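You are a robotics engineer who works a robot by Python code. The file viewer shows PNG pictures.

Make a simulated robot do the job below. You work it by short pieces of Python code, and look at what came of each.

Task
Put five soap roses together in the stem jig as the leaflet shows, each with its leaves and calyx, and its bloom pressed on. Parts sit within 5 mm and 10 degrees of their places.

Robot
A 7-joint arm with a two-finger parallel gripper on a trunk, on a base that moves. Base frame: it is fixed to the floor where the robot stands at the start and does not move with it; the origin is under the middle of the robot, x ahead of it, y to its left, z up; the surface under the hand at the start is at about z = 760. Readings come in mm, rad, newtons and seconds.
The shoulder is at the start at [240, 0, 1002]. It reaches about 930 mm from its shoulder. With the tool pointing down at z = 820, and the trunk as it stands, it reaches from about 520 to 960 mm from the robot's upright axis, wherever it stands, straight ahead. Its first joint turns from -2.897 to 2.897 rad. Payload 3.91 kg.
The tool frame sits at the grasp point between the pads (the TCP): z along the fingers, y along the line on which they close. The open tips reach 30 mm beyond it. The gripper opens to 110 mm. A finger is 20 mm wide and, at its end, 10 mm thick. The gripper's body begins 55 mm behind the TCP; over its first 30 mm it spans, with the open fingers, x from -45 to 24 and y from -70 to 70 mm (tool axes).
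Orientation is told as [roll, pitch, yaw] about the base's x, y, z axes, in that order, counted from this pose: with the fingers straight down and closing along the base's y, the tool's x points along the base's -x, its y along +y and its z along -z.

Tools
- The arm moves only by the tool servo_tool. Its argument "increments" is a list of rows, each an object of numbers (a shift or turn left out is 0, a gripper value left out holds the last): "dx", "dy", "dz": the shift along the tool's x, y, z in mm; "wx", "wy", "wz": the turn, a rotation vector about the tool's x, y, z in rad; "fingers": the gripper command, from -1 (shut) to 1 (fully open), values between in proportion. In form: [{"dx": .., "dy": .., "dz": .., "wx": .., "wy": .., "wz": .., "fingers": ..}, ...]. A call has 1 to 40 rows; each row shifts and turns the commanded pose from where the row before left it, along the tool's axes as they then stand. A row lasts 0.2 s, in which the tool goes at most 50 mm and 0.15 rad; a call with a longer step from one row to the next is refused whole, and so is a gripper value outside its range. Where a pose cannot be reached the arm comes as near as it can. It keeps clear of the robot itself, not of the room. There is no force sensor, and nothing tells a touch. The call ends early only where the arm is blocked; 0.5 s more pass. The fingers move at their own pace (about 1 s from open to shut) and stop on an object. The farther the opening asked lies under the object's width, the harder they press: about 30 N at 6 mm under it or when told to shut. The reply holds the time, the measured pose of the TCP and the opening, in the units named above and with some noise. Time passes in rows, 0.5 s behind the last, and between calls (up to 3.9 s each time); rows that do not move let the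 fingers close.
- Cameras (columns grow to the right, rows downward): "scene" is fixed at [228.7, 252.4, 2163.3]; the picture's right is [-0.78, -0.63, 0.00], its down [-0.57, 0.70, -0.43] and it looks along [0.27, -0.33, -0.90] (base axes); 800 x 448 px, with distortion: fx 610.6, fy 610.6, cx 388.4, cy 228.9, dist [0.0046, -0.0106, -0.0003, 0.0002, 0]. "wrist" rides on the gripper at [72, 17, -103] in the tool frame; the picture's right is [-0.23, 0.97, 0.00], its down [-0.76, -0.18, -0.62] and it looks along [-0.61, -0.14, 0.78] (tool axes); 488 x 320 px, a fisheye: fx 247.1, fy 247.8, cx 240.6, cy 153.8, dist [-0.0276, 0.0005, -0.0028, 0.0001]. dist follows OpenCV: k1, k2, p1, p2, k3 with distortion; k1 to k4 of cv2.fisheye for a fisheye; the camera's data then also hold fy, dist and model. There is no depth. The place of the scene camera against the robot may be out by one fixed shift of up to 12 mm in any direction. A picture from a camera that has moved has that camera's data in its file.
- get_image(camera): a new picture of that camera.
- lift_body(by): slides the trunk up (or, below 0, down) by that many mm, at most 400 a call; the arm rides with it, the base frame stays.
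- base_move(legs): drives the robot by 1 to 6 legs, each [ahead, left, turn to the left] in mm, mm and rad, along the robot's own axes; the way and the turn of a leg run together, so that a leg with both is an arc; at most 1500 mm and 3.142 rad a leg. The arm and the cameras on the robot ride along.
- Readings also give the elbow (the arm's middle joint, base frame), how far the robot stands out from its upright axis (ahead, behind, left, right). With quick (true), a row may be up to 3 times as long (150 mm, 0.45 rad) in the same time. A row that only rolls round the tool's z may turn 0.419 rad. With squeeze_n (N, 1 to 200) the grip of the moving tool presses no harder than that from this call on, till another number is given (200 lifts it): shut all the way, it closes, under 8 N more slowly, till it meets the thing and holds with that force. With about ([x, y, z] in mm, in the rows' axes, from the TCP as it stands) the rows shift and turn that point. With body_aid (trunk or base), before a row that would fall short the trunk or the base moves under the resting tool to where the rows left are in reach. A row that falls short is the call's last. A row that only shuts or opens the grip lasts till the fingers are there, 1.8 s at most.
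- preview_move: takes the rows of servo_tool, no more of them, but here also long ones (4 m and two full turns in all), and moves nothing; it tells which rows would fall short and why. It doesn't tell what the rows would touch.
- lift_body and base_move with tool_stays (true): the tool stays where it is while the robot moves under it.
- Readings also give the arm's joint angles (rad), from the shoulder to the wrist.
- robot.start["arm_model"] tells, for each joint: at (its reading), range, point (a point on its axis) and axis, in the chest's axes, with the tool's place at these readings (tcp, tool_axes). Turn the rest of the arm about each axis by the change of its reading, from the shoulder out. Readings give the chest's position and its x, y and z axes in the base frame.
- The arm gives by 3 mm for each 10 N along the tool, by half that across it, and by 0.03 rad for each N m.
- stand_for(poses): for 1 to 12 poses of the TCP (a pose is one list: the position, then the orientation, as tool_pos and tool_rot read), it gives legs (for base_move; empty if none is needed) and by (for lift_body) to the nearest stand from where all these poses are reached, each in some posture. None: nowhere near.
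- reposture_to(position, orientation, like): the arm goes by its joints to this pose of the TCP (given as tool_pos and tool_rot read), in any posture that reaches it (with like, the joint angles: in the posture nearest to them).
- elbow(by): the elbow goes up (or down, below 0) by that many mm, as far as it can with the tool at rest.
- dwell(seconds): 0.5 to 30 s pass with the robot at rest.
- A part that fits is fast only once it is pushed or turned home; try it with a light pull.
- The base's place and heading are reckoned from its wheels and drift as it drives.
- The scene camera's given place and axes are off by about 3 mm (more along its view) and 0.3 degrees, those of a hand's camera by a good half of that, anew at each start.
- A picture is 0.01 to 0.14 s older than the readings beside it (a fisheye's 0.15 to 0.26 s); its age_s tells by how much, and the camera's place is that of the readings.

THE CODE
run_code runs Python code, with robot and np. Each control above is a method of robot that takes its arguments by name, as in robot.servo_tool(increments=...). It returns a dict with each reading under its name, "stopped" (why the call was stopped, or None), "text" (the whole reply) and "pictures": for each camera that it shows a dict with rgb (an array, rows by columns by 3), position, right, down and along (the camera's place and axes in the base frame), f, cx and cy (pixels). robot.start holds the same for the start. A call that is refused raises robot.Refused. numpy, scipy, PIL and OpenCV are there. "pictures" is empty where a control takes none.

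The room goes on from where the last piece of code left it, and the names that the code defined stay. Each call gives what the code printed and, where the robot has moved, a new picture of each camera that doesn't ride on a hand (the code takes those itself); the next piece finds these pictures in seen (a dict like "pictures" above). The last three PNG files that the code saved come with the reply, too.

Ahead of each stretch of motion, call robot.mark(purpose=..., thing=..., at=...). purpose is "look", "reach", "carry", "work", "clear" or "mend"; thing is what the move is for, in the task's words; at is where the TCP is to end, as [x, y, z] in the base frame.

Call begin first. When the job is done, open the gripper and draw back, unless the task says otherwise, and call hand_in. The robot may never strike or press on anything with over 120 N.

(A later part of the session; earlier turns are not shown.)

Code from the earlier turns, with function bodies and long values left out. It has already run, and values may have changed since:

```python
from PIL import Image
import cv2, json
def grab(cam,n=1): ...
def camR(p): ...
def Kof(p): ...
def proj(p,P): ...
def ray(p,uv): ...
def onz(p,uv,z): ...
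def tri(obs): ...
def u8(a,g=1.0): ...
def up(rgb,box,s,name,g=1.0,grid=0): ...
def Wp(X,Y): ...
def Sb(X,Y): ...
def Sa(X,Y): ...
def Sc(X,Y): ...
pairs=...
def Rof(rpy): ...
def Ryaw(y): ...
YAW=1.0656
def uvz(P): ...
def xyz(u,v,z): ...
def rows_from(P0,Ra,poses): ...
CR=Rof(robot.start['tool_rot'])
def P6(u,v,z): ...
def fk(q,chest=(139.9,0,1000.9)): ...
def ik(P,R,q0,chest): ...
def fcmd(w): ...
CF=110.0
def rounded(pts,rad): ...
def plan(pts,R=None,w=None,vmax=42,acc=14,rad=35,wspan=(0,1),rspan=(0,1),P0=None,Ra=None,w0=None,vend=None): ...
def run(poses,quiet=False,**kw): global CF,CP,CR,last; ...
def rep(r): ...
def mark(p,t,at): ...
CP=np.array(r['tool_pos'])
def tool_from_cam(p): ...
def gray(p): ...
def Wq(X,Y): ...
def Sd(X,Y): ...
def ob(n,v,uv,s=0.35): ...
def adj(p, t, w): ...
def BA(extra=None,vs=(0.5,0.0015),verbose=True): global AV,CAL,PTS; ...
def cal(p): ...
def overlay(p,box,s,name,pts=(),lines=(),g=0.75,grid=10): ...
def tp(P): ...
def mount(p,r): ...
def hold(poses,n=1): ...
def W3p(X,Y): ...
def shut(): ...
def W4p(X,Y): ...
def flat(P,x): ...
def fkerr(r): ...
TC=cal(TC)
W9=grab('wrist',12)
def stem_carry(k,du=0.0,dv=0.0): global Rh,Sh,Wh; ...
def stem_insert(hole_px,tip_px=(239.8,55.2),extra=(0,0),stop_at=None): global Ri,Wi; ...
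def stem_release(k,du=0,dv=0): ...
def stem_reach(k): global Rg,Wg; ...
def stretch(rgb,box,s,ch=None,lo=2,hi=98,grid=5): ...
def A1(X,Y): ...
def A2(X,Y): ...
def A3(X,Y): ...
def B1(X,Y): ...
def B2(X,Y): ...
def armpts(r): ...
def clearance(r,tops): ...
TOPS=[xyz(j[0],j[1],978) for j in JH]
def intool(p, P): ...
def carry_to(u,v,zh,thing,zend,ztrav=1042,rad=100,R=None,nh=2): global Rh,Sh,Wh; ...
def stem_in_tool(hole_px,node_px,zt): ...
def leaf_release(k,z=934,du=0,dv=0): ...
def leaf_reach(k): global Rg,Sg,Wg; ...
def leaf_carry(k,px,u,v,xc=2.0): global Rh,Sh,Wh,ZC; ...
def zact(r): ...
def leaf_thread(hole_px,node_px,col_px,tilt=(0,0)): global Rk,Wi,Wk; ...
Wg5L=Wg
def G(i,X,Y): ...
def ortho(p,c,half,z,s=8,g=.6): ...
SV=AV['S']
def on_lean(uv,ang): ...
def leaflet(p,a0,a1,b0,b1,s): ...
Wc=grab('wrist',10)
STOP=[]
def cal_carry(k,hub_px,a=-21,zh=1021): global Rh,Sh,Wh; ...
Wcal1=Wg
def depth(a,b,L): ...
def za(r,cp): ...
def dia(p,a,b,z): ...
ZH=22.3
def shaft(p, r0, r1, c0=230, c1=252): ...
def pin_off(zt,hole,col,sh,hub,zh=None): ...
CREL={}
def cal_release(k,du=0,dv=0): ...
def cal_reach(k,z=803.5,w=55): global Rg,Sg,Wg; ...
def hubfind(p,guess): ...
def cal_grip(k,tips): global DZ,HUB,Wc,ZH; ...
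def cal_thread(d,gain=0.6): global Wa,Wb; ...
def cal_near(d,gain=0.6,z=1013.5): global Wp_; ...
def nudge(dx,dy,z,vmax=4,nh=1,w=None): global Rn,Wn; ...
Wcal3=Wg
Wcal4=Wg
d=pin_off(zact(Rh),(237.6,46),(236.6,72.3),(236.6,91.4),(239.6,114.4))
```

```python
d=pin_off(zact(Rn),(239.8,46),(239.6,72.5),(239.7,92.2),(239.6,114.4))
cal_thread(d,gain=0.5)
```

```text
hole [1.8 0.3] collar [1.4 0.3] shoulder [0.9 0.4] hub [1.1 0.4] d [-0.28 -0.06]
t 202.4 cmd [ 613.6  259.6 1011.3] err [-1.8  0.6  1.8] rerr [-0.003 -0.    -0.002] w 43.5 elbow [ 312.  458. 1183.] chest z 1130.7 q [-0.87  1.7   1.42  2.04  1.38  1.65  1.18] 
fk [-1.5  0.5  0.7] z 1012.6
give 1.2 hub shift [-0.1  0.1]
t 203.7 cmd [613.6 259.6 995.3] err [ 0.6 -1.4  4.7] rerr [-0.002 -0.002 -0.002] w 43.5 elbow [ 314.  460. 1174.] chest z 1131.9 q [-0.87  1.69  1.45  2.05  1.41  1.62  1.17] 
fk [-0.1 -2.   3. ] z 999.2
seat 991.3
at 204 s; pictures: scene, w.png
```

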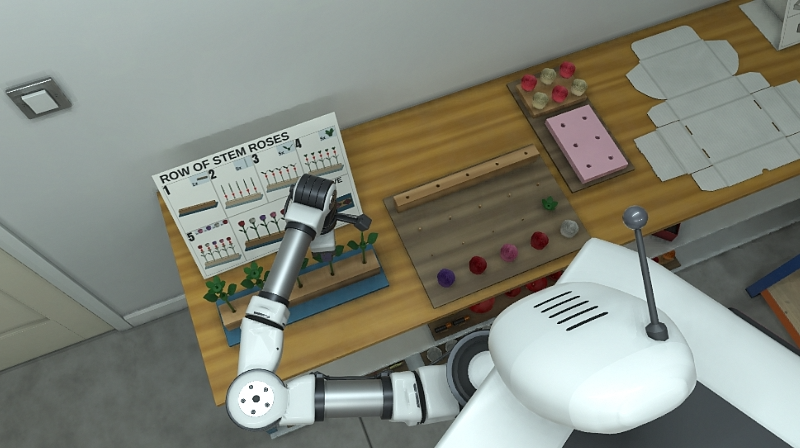

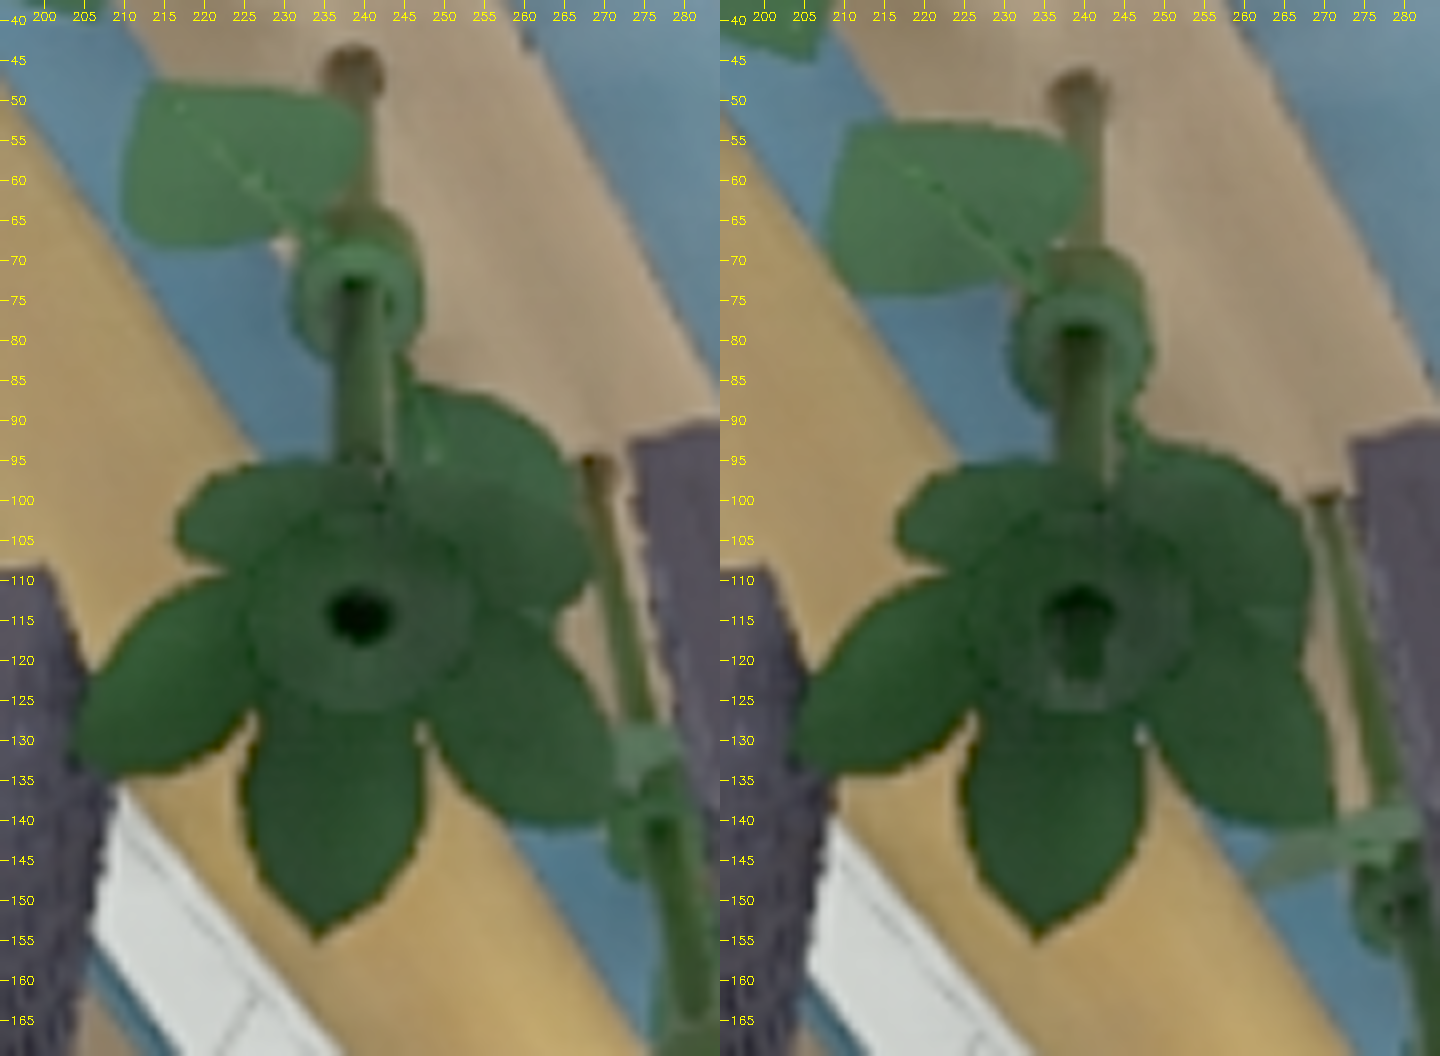

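```python
cal_release(3); cal_reach(4)
```

```text
t 204.4 cmd [613.6 259.6 997.8] err [-1.1  0.9 -0.3] rerr [-0.003 -0.001 -0.002] w 54.5 elbow [ 312.  459. 1175.] chest z 1131.7 q [-0.87  1.68  1.45  2.05  1.41  1.62  1.17] 
t 209.6 cmd [ 599.1 -316.4  803.5] err [1.9 1.1 1.7] rerr [0.    0.004 0.001] w 54.5 elbow [ 561.   31. 1104.] chest z 1132.1 q [0.65 1.53 1.84 1.4  1.57 1.3  0.61] 
[1.5 2.  1.2] [490. 414. 338. 267. 203.]
at 210 s; pictures: scene, w.png
```

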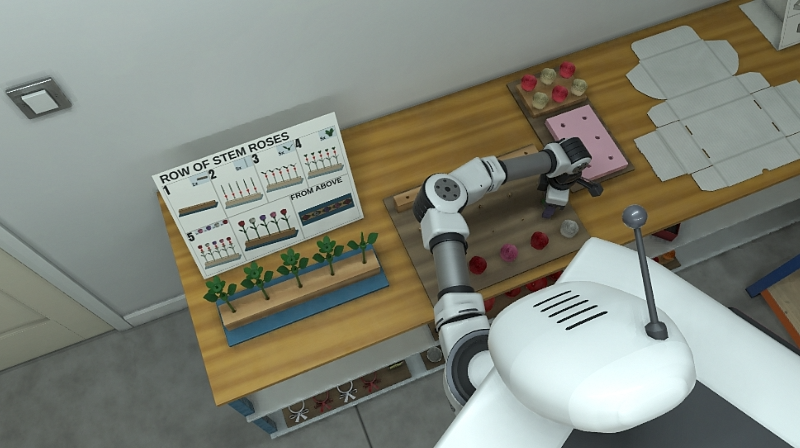

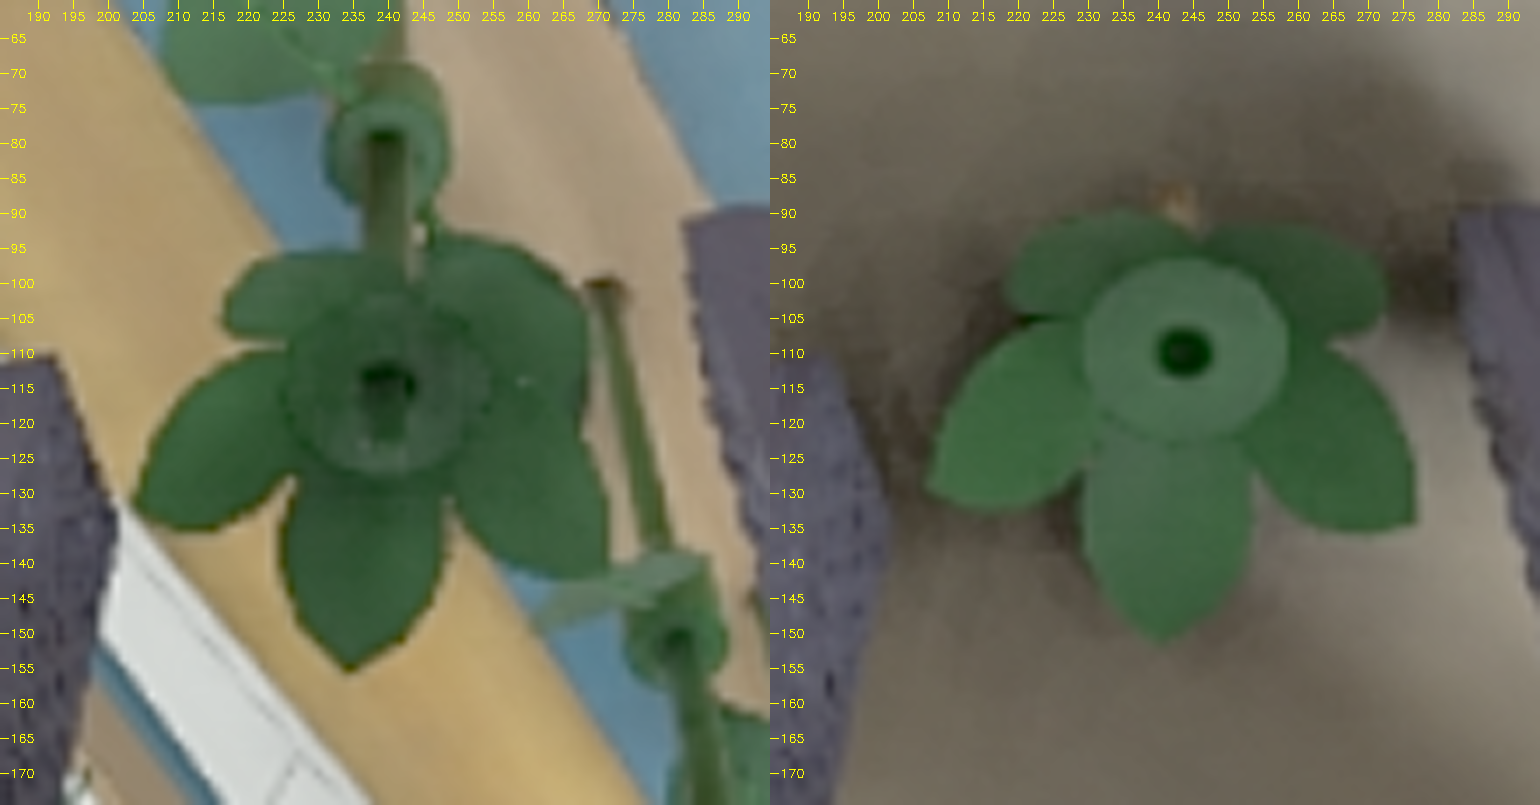

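```python
Wcal5=Wg; S4cal=Sg
def cal_grip(k,tips,shift=(0,0)):
    global ZH,Wc,HUB,DZ
    zt=zact(Rg); ZH=22.3+zt-798.3; hp=hubfind(Wg,(243,110)); h=onz(TC,hp,ZH)
    T=np.array([onz(TC,uv,ZH-13) for uv in tips]); an=np.degrees(np.arctan2((T-h)[:,1],(T-h)[:,0]))
    a1=np.mean((an-np.array([-90,-162,126])+180)%360-180); print('hub',hp.round(1),h.round(1),'turn',a1.round(1))
    Pn=CP+CR@np.r_[shift,0]; mark('reach','calyx',Pn)
    r=run([(Pn,CR,None),(Pn,CR,-1.0)],squeeze_n=15); Wc=grab('wrist',8)
    ZH=22.3+zact(r)-798.3; DZ=ZH-22.3; HUB=hubfind(Wc,(240,114)); print('gripped',HUB.round(1),onz(TC,HUB,ZH).round(1),r['grip_width'])
    assert 41<r['grip_width']<47
    cal_carry(k,HUB,a=-18+a1,zh=1017.5+DZ)
    print('hub now',hubfind(Wh,HUB).round(1),'z',zact(Rh))
    up(Wh['rgb'],(215,35,265,125),11,'w.png',g=0.6,grid=5)
STOP[4]+=[1.0,0.5]
cal_grip(4,[(206.5,129.5),(240.5,152),(277,134.3)],shift=(2.2,2.4))
```

```text
hub [243.6 109.9] [ 4.2  3.7 29. ] turn 0.2
t 210.7 cmd [ 595.9 -316.9  803.5] err [1.6 2.4 1.5] rerr [0.    0.002 0.001] w 45.9 elbow [ 561.   31. 1104.] chest z 1132.1 q [0.65 1.53 1.84 1.42 1.57 1.3  0.6 ] 
gripped [239.8 114.9] [ 1.4  0.6 28.8] 45.9
t 215.8 cmd [ 614.7  176.2 1024. ] err [-1.7  0.5  1.2] rerr [-0.002  0.001  0.002] w 45.9 elbow [ 367.  436. 1197.] chest z 1134.0 q [-0.71  1.73  1.39  2.1   1.34  1.64  0.98] 
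[-1.8  0.8  2. ]
hub now [239.7 115. ] z 1025.6
at 216 s; pictures: scene, w.png
```

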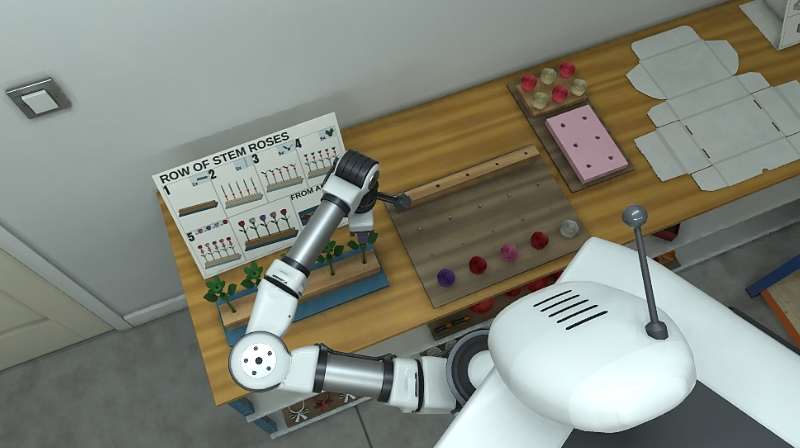

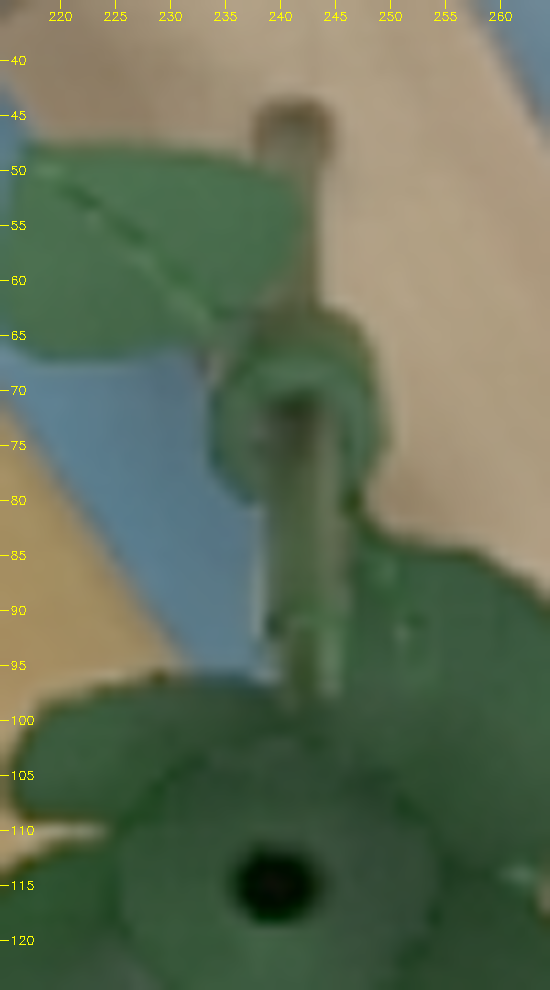

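```python
d=pin_off(zact(Rh),(241.2,47),(241.3,73.8),(242.1,93),(239.7,115))
cal_near(d,gain=0.8,z=1013.5)
```

```text
hole [-0.7  1.5] collar [-1.3  1.2] shoulder [-1.6  1.6] hub [1.3 0.6] d [-3.03  1.09]
t 216.5 cmd [ 614.6  178.8 1020. ] err [1.3 0.1 0. ] rerr [-0.002  0.001  0.002] w 45.9 elbow [ 361.  436. 1194.] chest z 1134.0 q [-0.72  1.72  1.4   2.1   1.35  1.63  0.98] 
fk [-0.8  0.3  1. ] z 1020.5
at 217 s; pictures: scene, w.png
```

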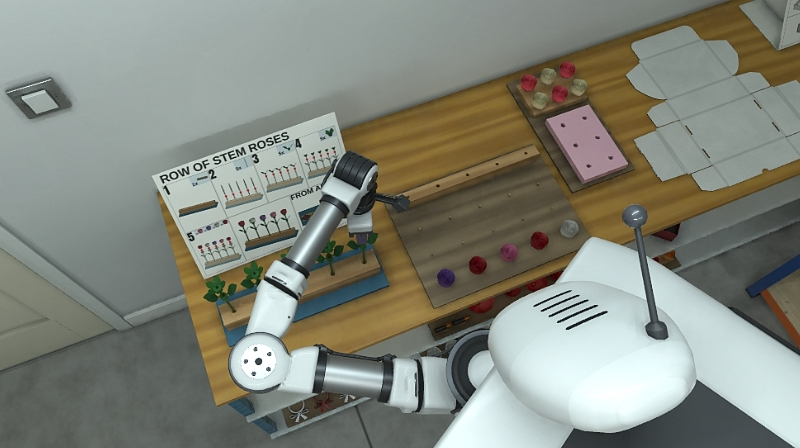

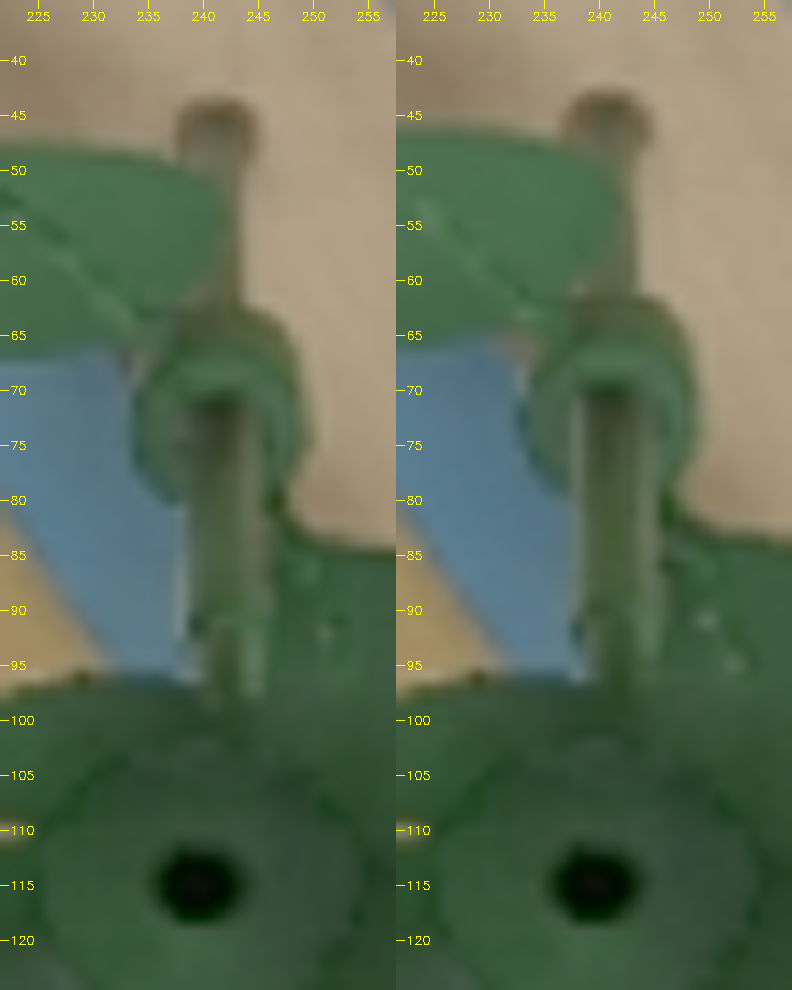

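```python
d=pin_off(zact(Rn),(240.7,46),(240.9,72.6),(241.5,92.4),(239.7,115))
cal_thread(d,gain=0.7)
```

```text
hole [2.  1.5] collar [1.7 1.5] shoulder [1.3 1.8] hub [1.3 0.6] d [-0.17  1.29]
t 217.6 cmd [ 613.8  179.2 1010. ] err [-1.8  0.1  1.8] rerr [-0.002  0.001  0.002] w 45.9 elbow [ 359.  437. 1188.] chest z 1134.0 q [-0.72  1.71  1.42  2.11  1.37  1.62  0.98] 
fk [-1.9  1.4  1.4] z 1011.6
give 1.6 hub shift [-0.   0.2]
t 218.7 cmd [613.8 179.2 994. ] err [-0.4 -0.5  3.7] rerr [-0.004 -0.003  0.002] w 45.9 elbow [ 362.  440. 1182.] chest z 1134.2 q [-0.72  1.7   1.45  2.12  1.4   1.6   0.98] 
fk [-2.1  0.9  4. ] z 997.8
seat 991.4
at 219 s; pictures: scene, w.png
```

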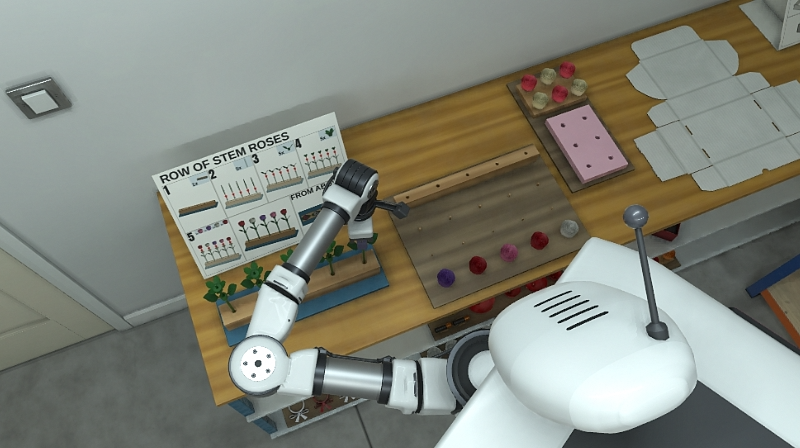

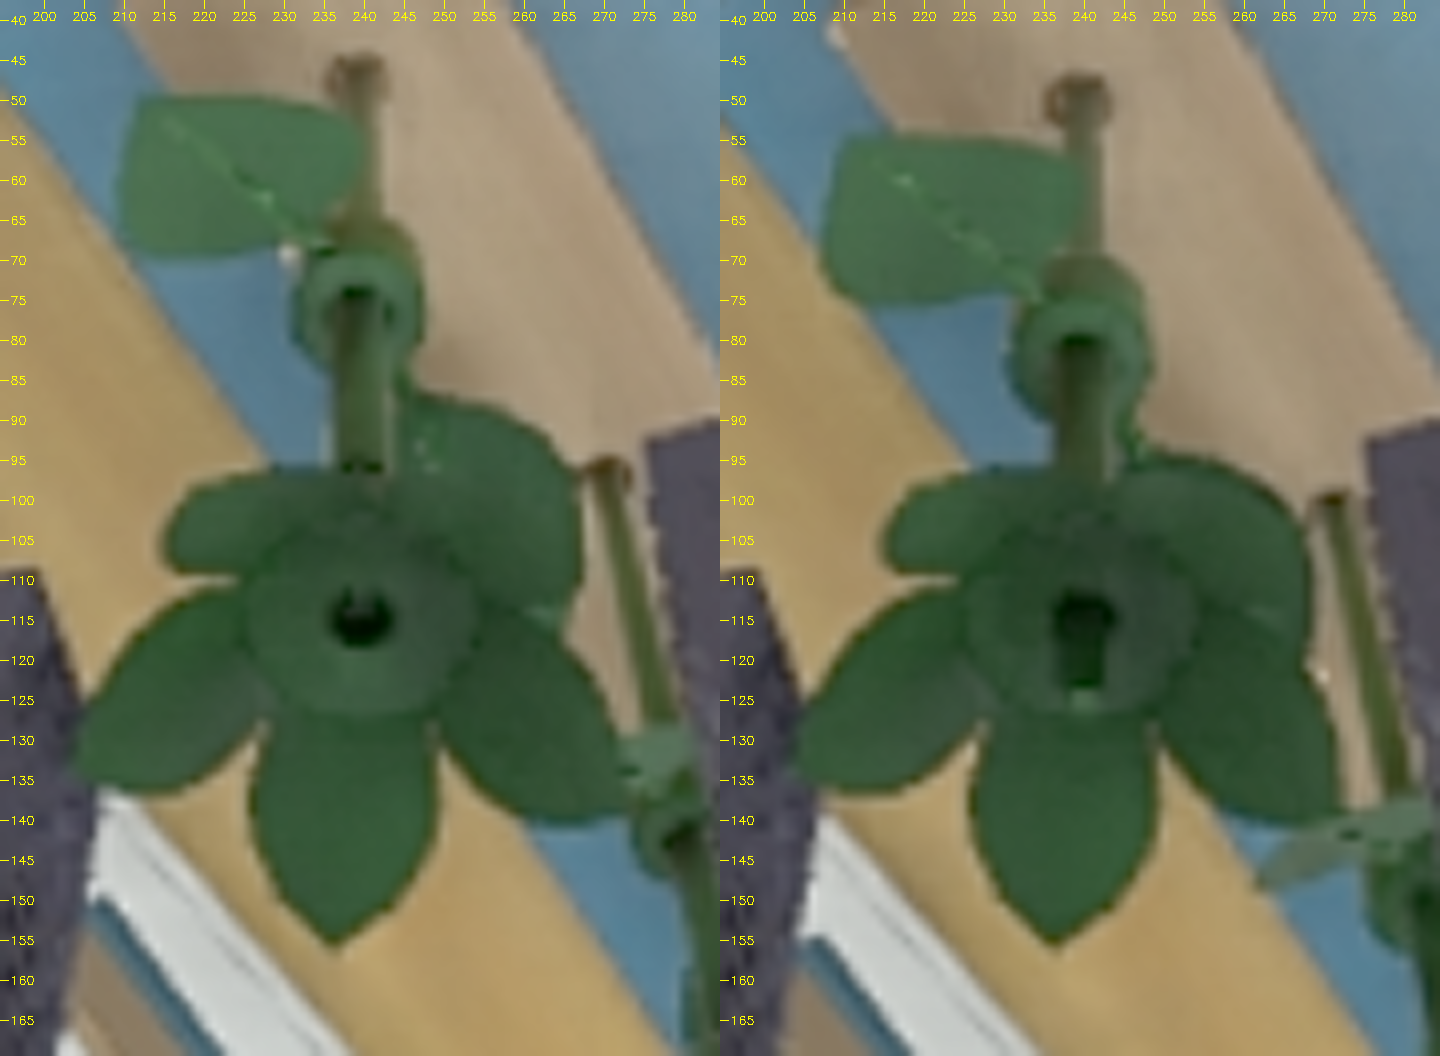

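```python
Sb5=Sh
Image.fromarray(np.vstack([np.hstack([up(p['rgb'],(300,0,488,190),3,None,g=.6,grid=20) for p in pp]) for pp in ((Wcal1,Wcal3,Wcal4),(Wcal5,Wg5L,W9))])).save('w.png')
up(Sb5['rgb'],(430,210,590,295),10,'a.png',g=.7,grid=10);
```

```text
at 219 s; pictures: w.png, a.png
```

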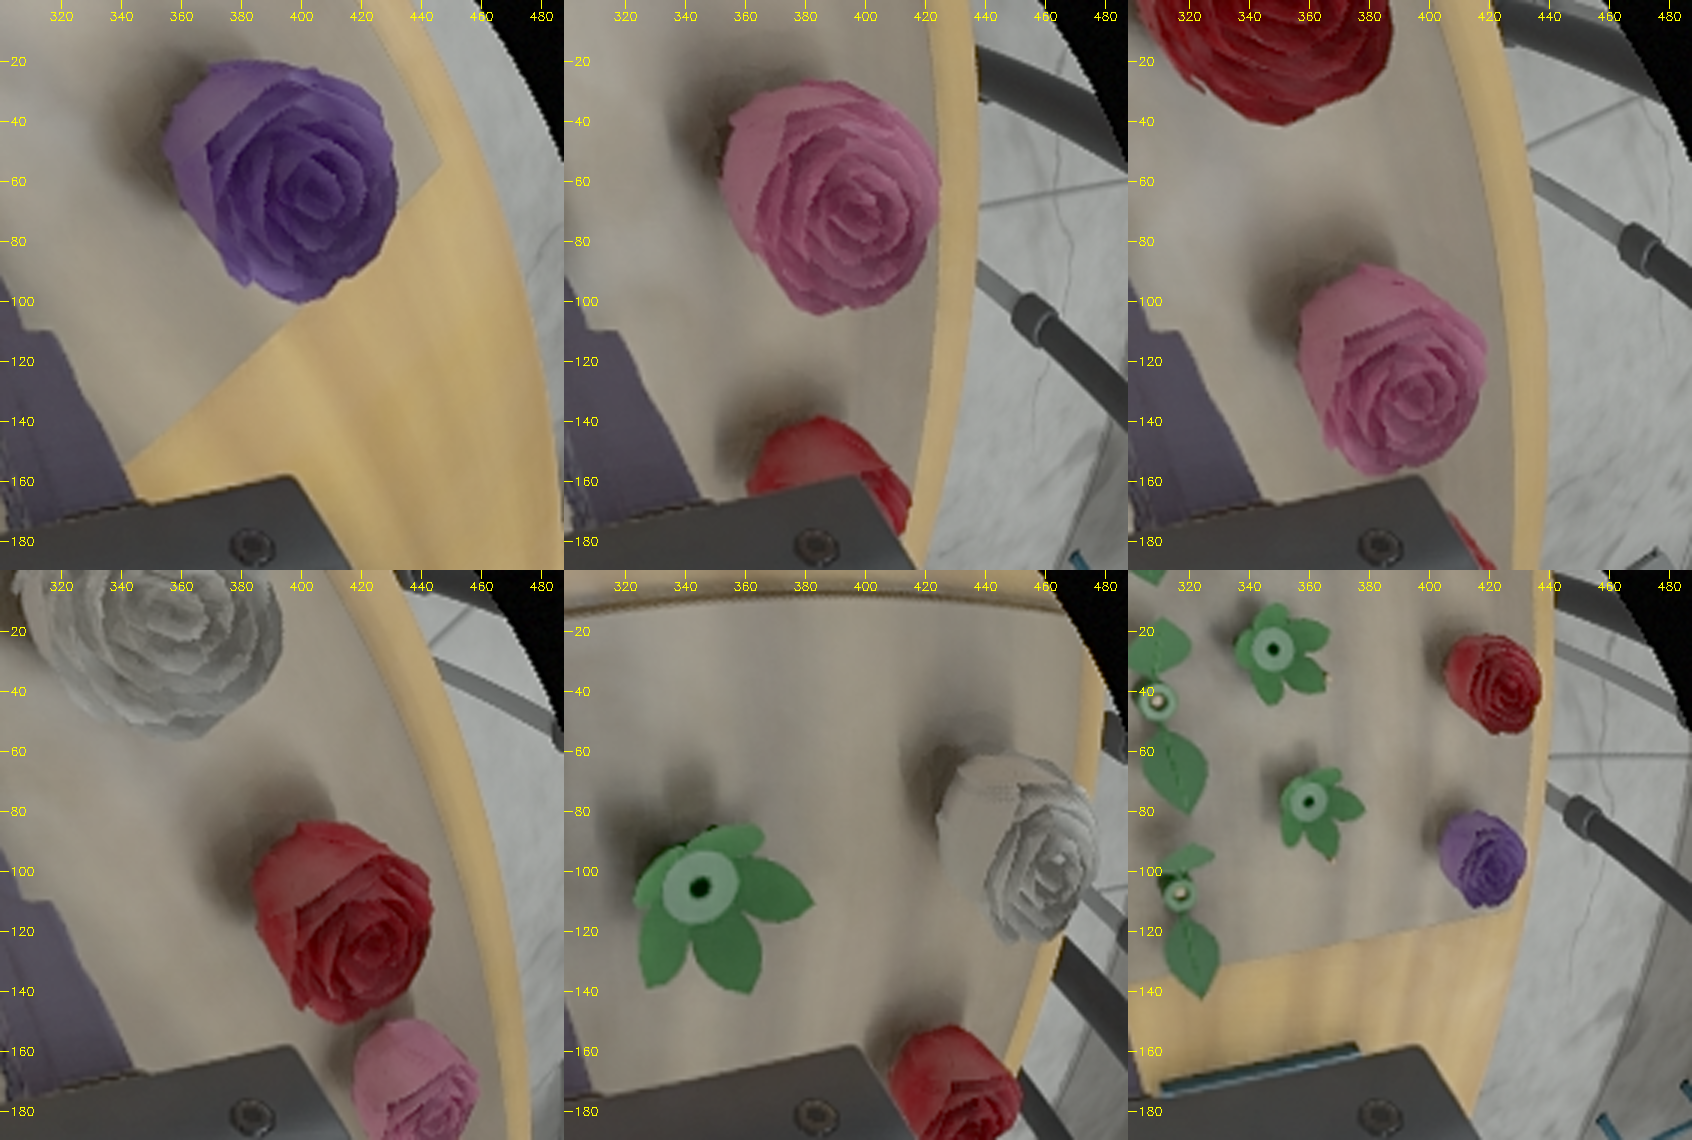

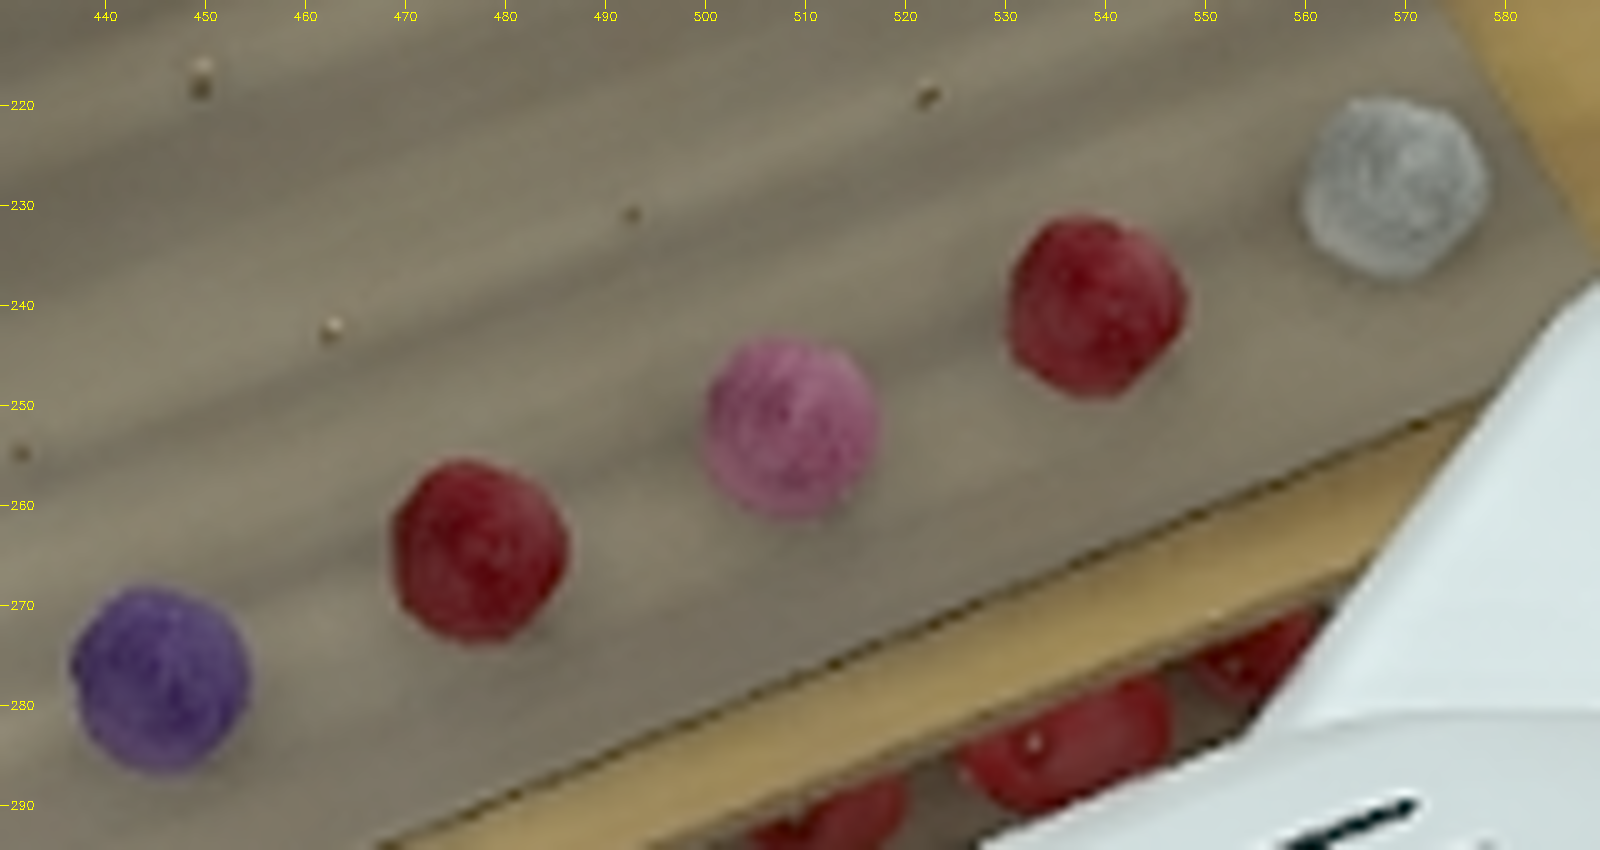

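```python
def T6(i,X,Y): return (300+(X-564*(i%3))/3-.5,(Y-570*(i//3))/3-.5)
def Se(X,Y): return (430+X/10-.5,210+Y/10-.5)
print('purple',*[(uvz(a).round(1),b) for a,b in [tri([(cal(Wcal1),T6(0,310,192)),(AV['W9'],T6(5,1492,872)),(AV['W0'],Wp(1156,352))])]])
print('pink',*[(uvz(a).round(1),b) for a,b in [tri([(cal(Wcal3),T6(1,860,210)),(cal(Wcal4),T6(2,1412,398)),(AV['W0'],Wp(702,208))])]])
print('red2',*[(uvz(a).round(1),b) for a,b in [tri([(cal(Wcal5),T6(3,365,945)),(AV['Wg4'],(467.5,100)),(AV['W0'],Wp(446,146))])]])
BLM={}
for k,a in dict(purple=(162,680),red1=(479,552),pink=(791,429),red2=(1097,306),white=(1395,187)).items():
    BLM[k]=uvz(onz(SV,Se(*a),790)); print(k,BLM[k].round(1),uvz(onz(AV['W0'],pairs[k][0],790)).round(1))
def ring(c,r,z): return [xyz(c[0]+r*np.cos(t),c[1]+r*np.sin(t),z) for t in np.linspace(0,2*np.pi,25)]
ims=[]
for p,k in ((cal(Wcal1),'purple'),(cal(Wcal4),'pink'),(AV['Wg4'],'red2')):
    c=BLM[k]; uv=proj(p,xyz(c[0],c[1],785)).round().astype(int); x0=min(uv[0]-50,388); y0=max(uv[1]-50,0)
    ims.append(overlay(p,(x0,y0,x0+100,y0+100),6,None,lines=[ring(c,8,764),ring(c,18,775),ring(c,20.5,785),ring(c,20.5,798)],pts=[xyz(c[0],c[1],802)],g=.6))
Image.fromarray(np.hstack(ims)).save('w.png')
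```

```text
purple (array([511.3,  12.4, 798.9]), [array([-1.03, -0.82]), array([ 0.1 , -0.83]), array([0.83, 0.54])])
pink (array([ 513.2, -157.5,  803.6]), [array([-0.56,  1.15]), array([-0.48,  1.32]), array([-0.49, -0.82])])
red2 (array([ 514.2, -241.4,  801.9]), [array([-0.35, -1.77]), array([-0.89,  3.85]), array([-1.01, -0.41])])
purple [510.4  10.6 790. ] [511.   13.8 790. ]
red1 [511.8 -73.9 790. ] [512.7 -70.8 790. ]
pink [ 512.5 -158.3  790. ] [ 514.7 -155.7  790. ]
red2 [ 513.8 -242.9  790. ] [ 516.3 -241.5  790. ]
white [ 514.8 -326.7  790. ] [ 517.5 -325.7  790. ]
at 219 s; pictures: w.png
```

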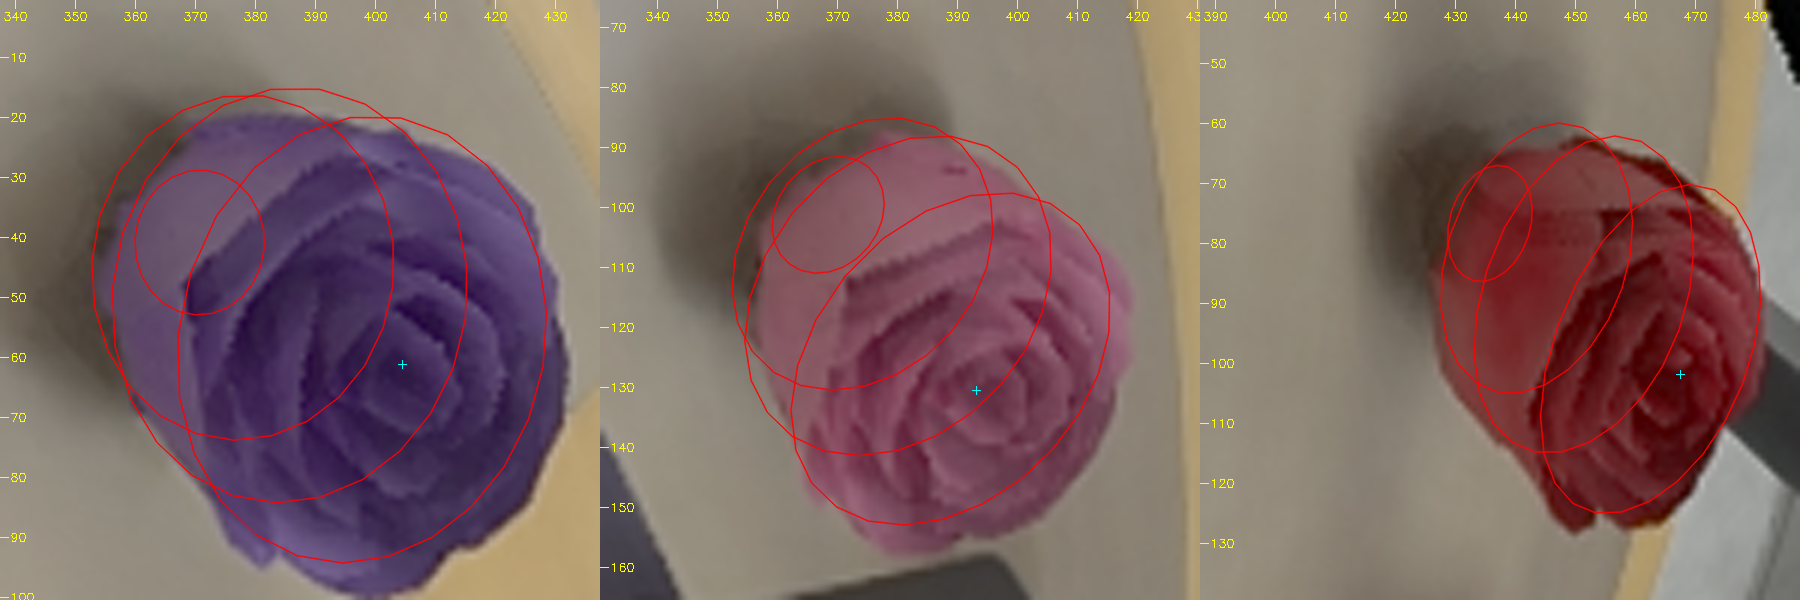

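```python
BLM=dict(purple=(510.8,11.8),red1=(512,-72.8),pink=(513,-157.3),red2=(514.3,-241.8),white=(515.5,-326))
RB=Ryaw(YAW-np.radians(18))
cal_release(4)
def bloom_reach(name,ztrav=1040,z=811.5):
    global Wg,Rg,Sg
    c=uvz(CP); b=BLM[name]; P=xyz(b[0]-.3,b[1]-.3,z)-RB@np.array([1.2,.5,0]); g=uvz(P)
    mark('reach',name.rstrip('12')+' bloom',P)
    poses=plan([xyz(c[0],c[1],ztrav),xyz(g[0],g[1],ztrav),P],rad=[14,min(150,125-g[1])],vmax=46,acc=10,vend=6,R=RB,rspan=(.25,.75),w=60 if CF<59 else None,wspan=(.45,.5))
    t=robot.preview_move(increments=rows_from(CP,CR,poses))['text']; assert t=='every row is in reach',t
    Rg=run(hold(poses,1)); print(fkerr(Rg),clearance(Rg,TOPS))
    Wg=grab('wrist',10); Sg=grab('scene',12)
bloom_reach('red1')
Image.fromarray(np.hstack([up(p['rgb'],(175,60,305,190),6,None,g=0.55,grid=10) for p in (CREL[4][0],Wg)])).save('w.png')
```

```text
t 219.7 cmd [613.8 179.2 996.5] err [-2.3  0.8  1.5] rerr [-0.004 -0.003  0.002] w 54.6 elbow [ 360.  439. 1182.] chest z 1134.0 q [-0.73  1.7   1.45  2.12  1.4   1.6   0.98] 
t 223.8 cmd [512.5 -72.1 811.5] err [-0.9  0.5 -0.3] rerr [-0.001 -0.001  0.001] w 60.1 elbow [ 539.  268. 1140.] chest z 1134.1 q [-0.02  1.62  1.95  2.25  1.78  1.25  0.14] 
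[-2.4  0.7  0.9] [293. 235. 192. 169. 149.]
at 224 s; pictures: scene, w.png
```

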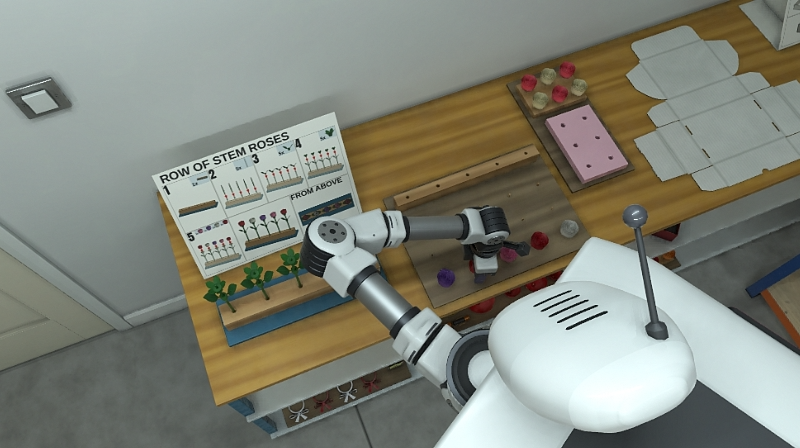

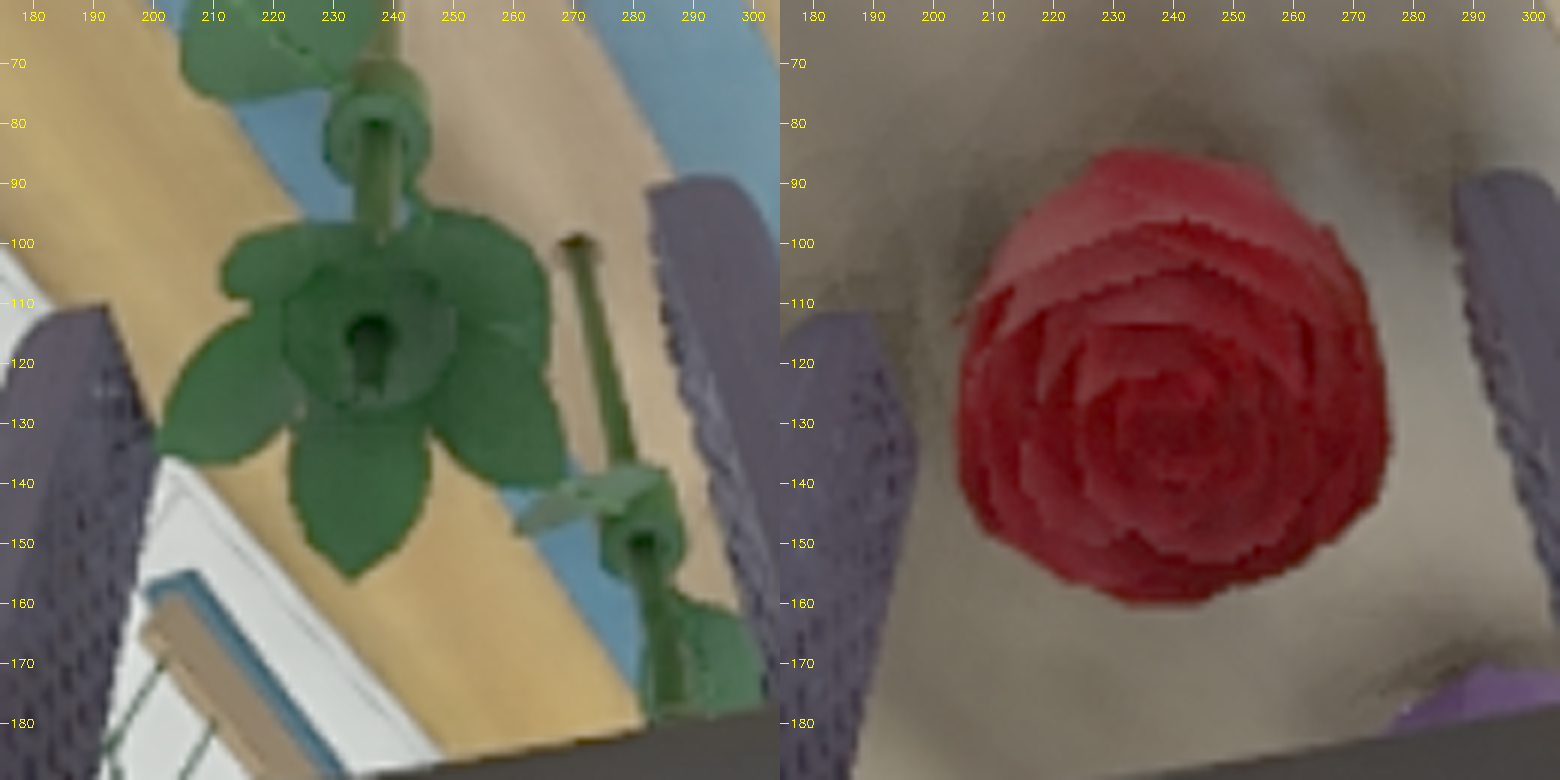

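```python
mark('reach','red bloom',CP)
r=run([(CP.copy(),CR,-1.0)],squeeze_n=22); Wc=grab('wrist',10); ZB=zact(r)-763.5; print('bloom bottom zTC',ZB)
def tring(c,r,z): return [np.array([c[0]+r*np.cos(t),c[1]+r*np.sin(t),z]) for t in np.linspace(0,2*np.pi,37)]
ims=[]
for p in (Wg,Wc):
    q=dict(TC); q['rgb']=p['rgb']; c=(1.2,.5)
    ims.append(overlay(q,(185,70,295,175),8,None,lines=[tring(c,20.5,ZB-34),tring(c,20,ZB-20)],pts=[(c[0],c[1],ZB-38)],g=.55,grid=5))
Image.fromarray(np.hstack(ims)).save('w.png')
def shift_of(a,b,box):
    x0,y0,x1,y1=box; A=a['rgb'][...,0].astype(np.float32); B=b['rgb'][...,0].astype(np.float32)
    hp=lambda I:(np.log(I+5)-cv2.GaussianBlur(np.log(I+5),(0,0),3))
    M=np.float32([[1,0,x0],[0,1,y0]]); cc,M=cv2.findTransformECC(hp(A)[y0:y1,x0:x1],hp(B),M,cv2.MOTION_TRANSLATION,(3,100,1e-5),None,3)
    return M[:,2]-[x0,y0],cc
print(shift_of(Wg,Wc,(215,105,265,152)))
```

```text
t 225.2 cmd [512.5 -72.1 811.5] err [-0.8  0.4 -0.4] rerr [-0.001  0.001  0.001] w 42.3 elbow [ 539.  268. 1140.] chest z 1134.1 q [-0.02  1.62  1.95  2.25  1.78  1.25  0.14] 
bloom bottom zTC 48.250000000000114
(array([0.10050964, 1.10363007]), 0.9071676296680286)
at 225 s; pictures: scene, w.png
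```

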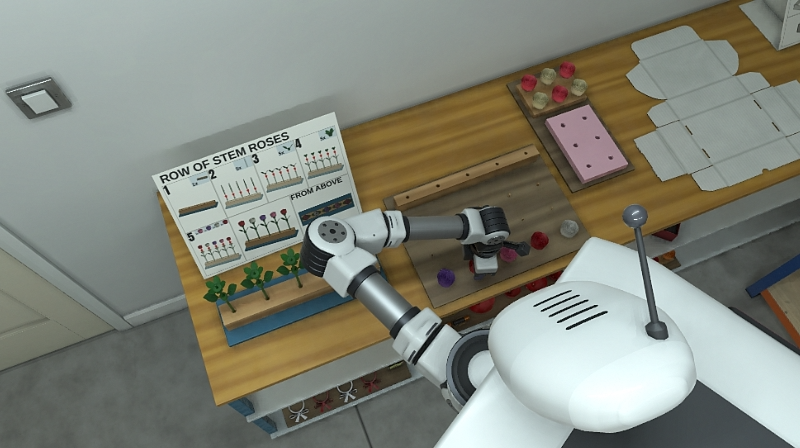

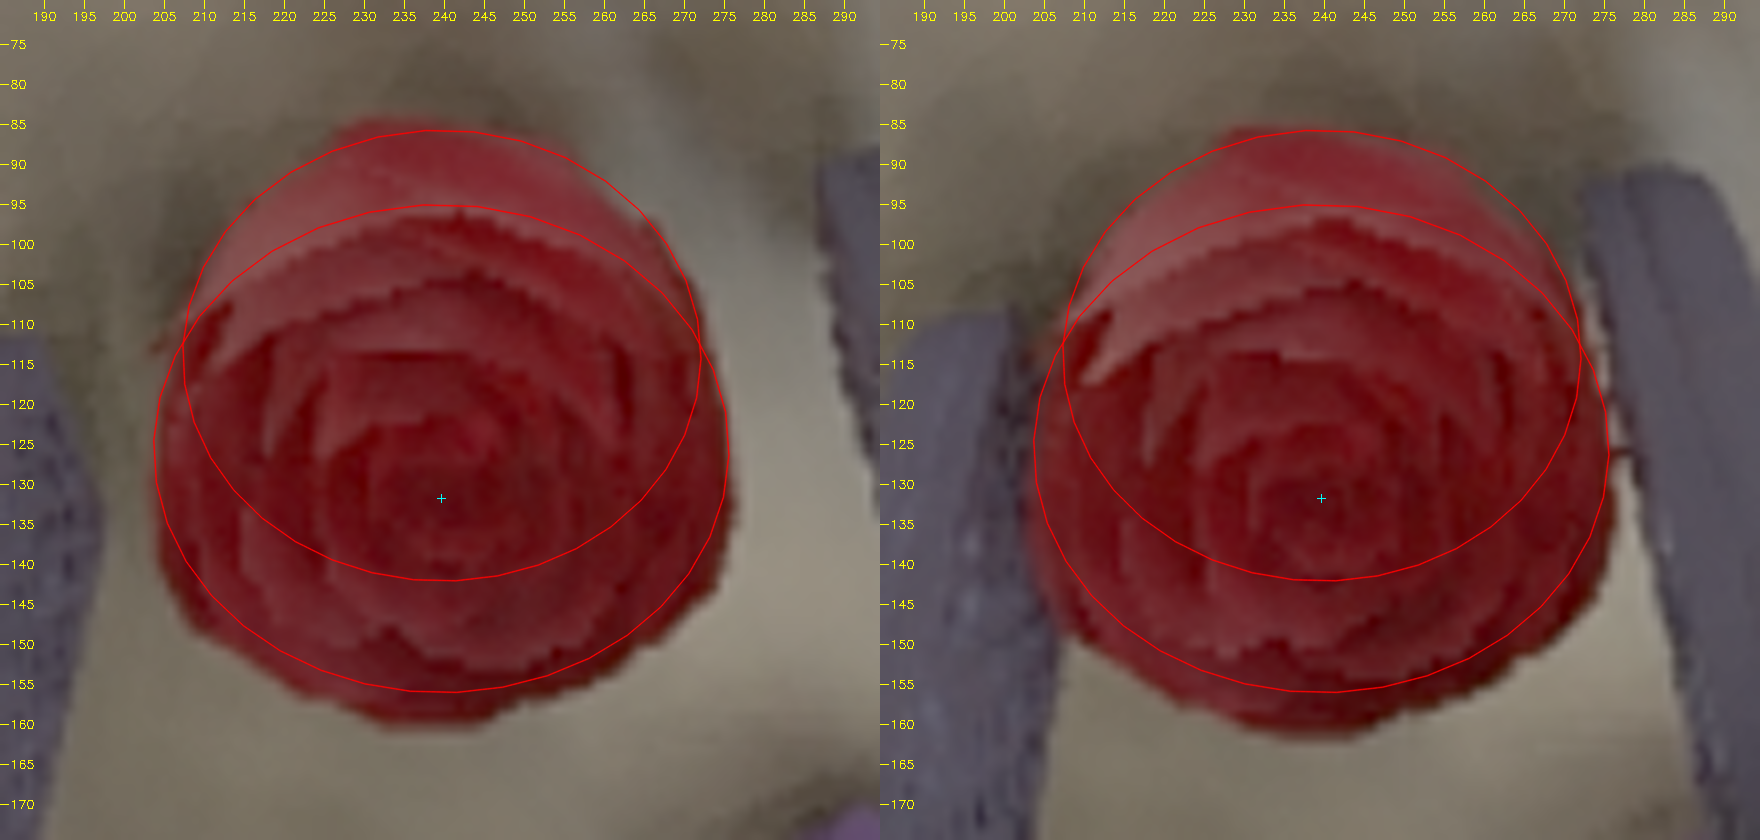

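```python
crel_hub=[(238.2,122.3),(239.5,116.5),(238.8,114.3),(239.7,114.5),(236.5,115.5)]; seat=[991.6,999.6,997.9,999.2,997.8]; zh_=[22.3,30.8,29.4,30.1,28.8]
STOP2=[]
for k in range(5):
    p,r_,cp,cr=CREL[k]; z=zh_[k]+za(r_,0)-seat[k]; t=onz(TC,crel_hub[k],z); STOP2.append(uvz(cp+cr@t)[:2]); print(k,t.round(1),STOP2[-1].round(1),STOP[k].round(1))
BX=np.array([1.0,0.55])
def bloom_carry(k,name,zh=1066):
    global Wh,Sh,Rh
    c=uvz(CP); g=uvz(xyz(STOP2[k][0],STOP2[k][1],0)-CR@np.r_[BX,0])
    mark('carry',name+' bloom',xyz(g[0],g[1],969.5+ZB))
    poses=plan([xyz(c[0],c[1],1078),xyz(g[0],g[1],1084),xyz(g[0],g[1],zh)],rad=[min(170,115-c[1]),30],vmax=44,acc=8,vend=5)
    t=robot.preview_move(increments=rows_from(CP,CR,poses))['text']; assert t=='every row is in reach',t
    Rh=run(hold(poses,2)); print(fkerr(Rh),'z',zact(Rh))
    Wh=grab('wrist',14); Sh=grab('scene',12)
    print('bloom shift',shift_of(Wc,Wh,(215,105,265,152)))
    up(Wh['rgb'],(205,25,275,100),13,'w.png',g=0.6,grid=5)
bloom_carry(0,'red')
```

```text
0 [ 1.5 -0.3 20.2] [612.8 497.1] [612.9 498.1]
1 [-0.9 -0.1 31. ] [613.3 418.1] [612.7 416.6]
2 [ 1.6  0.1 29.4] [612.7 338.4] [612.8 336. ]
3 [ 1.9  0.7 28.5] [612.4 258. ] [611.1 258.7]
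4 [ 1.2 -1.5 29.3] [614.9 177.6] [613.7 175.1]
t 230.7 cmd [ 613.7  497.9 1066. ] err [-1.5  0.8 -0.2] rerr [-0.001  0.001  0.001] w 42.3 elbow [ 256.  464. 1210.] chest z 1133.9 q [-1.03  1.76  1.42  1.52  1.39  1.73  1.88] 
[-3.3  1.2  0.4] z 1066.1000000000001
bloom shift (array([-0.08096313,  0.11928558]), 0.8687238530727116)
at 231 s; pictures: scene, w.png
```

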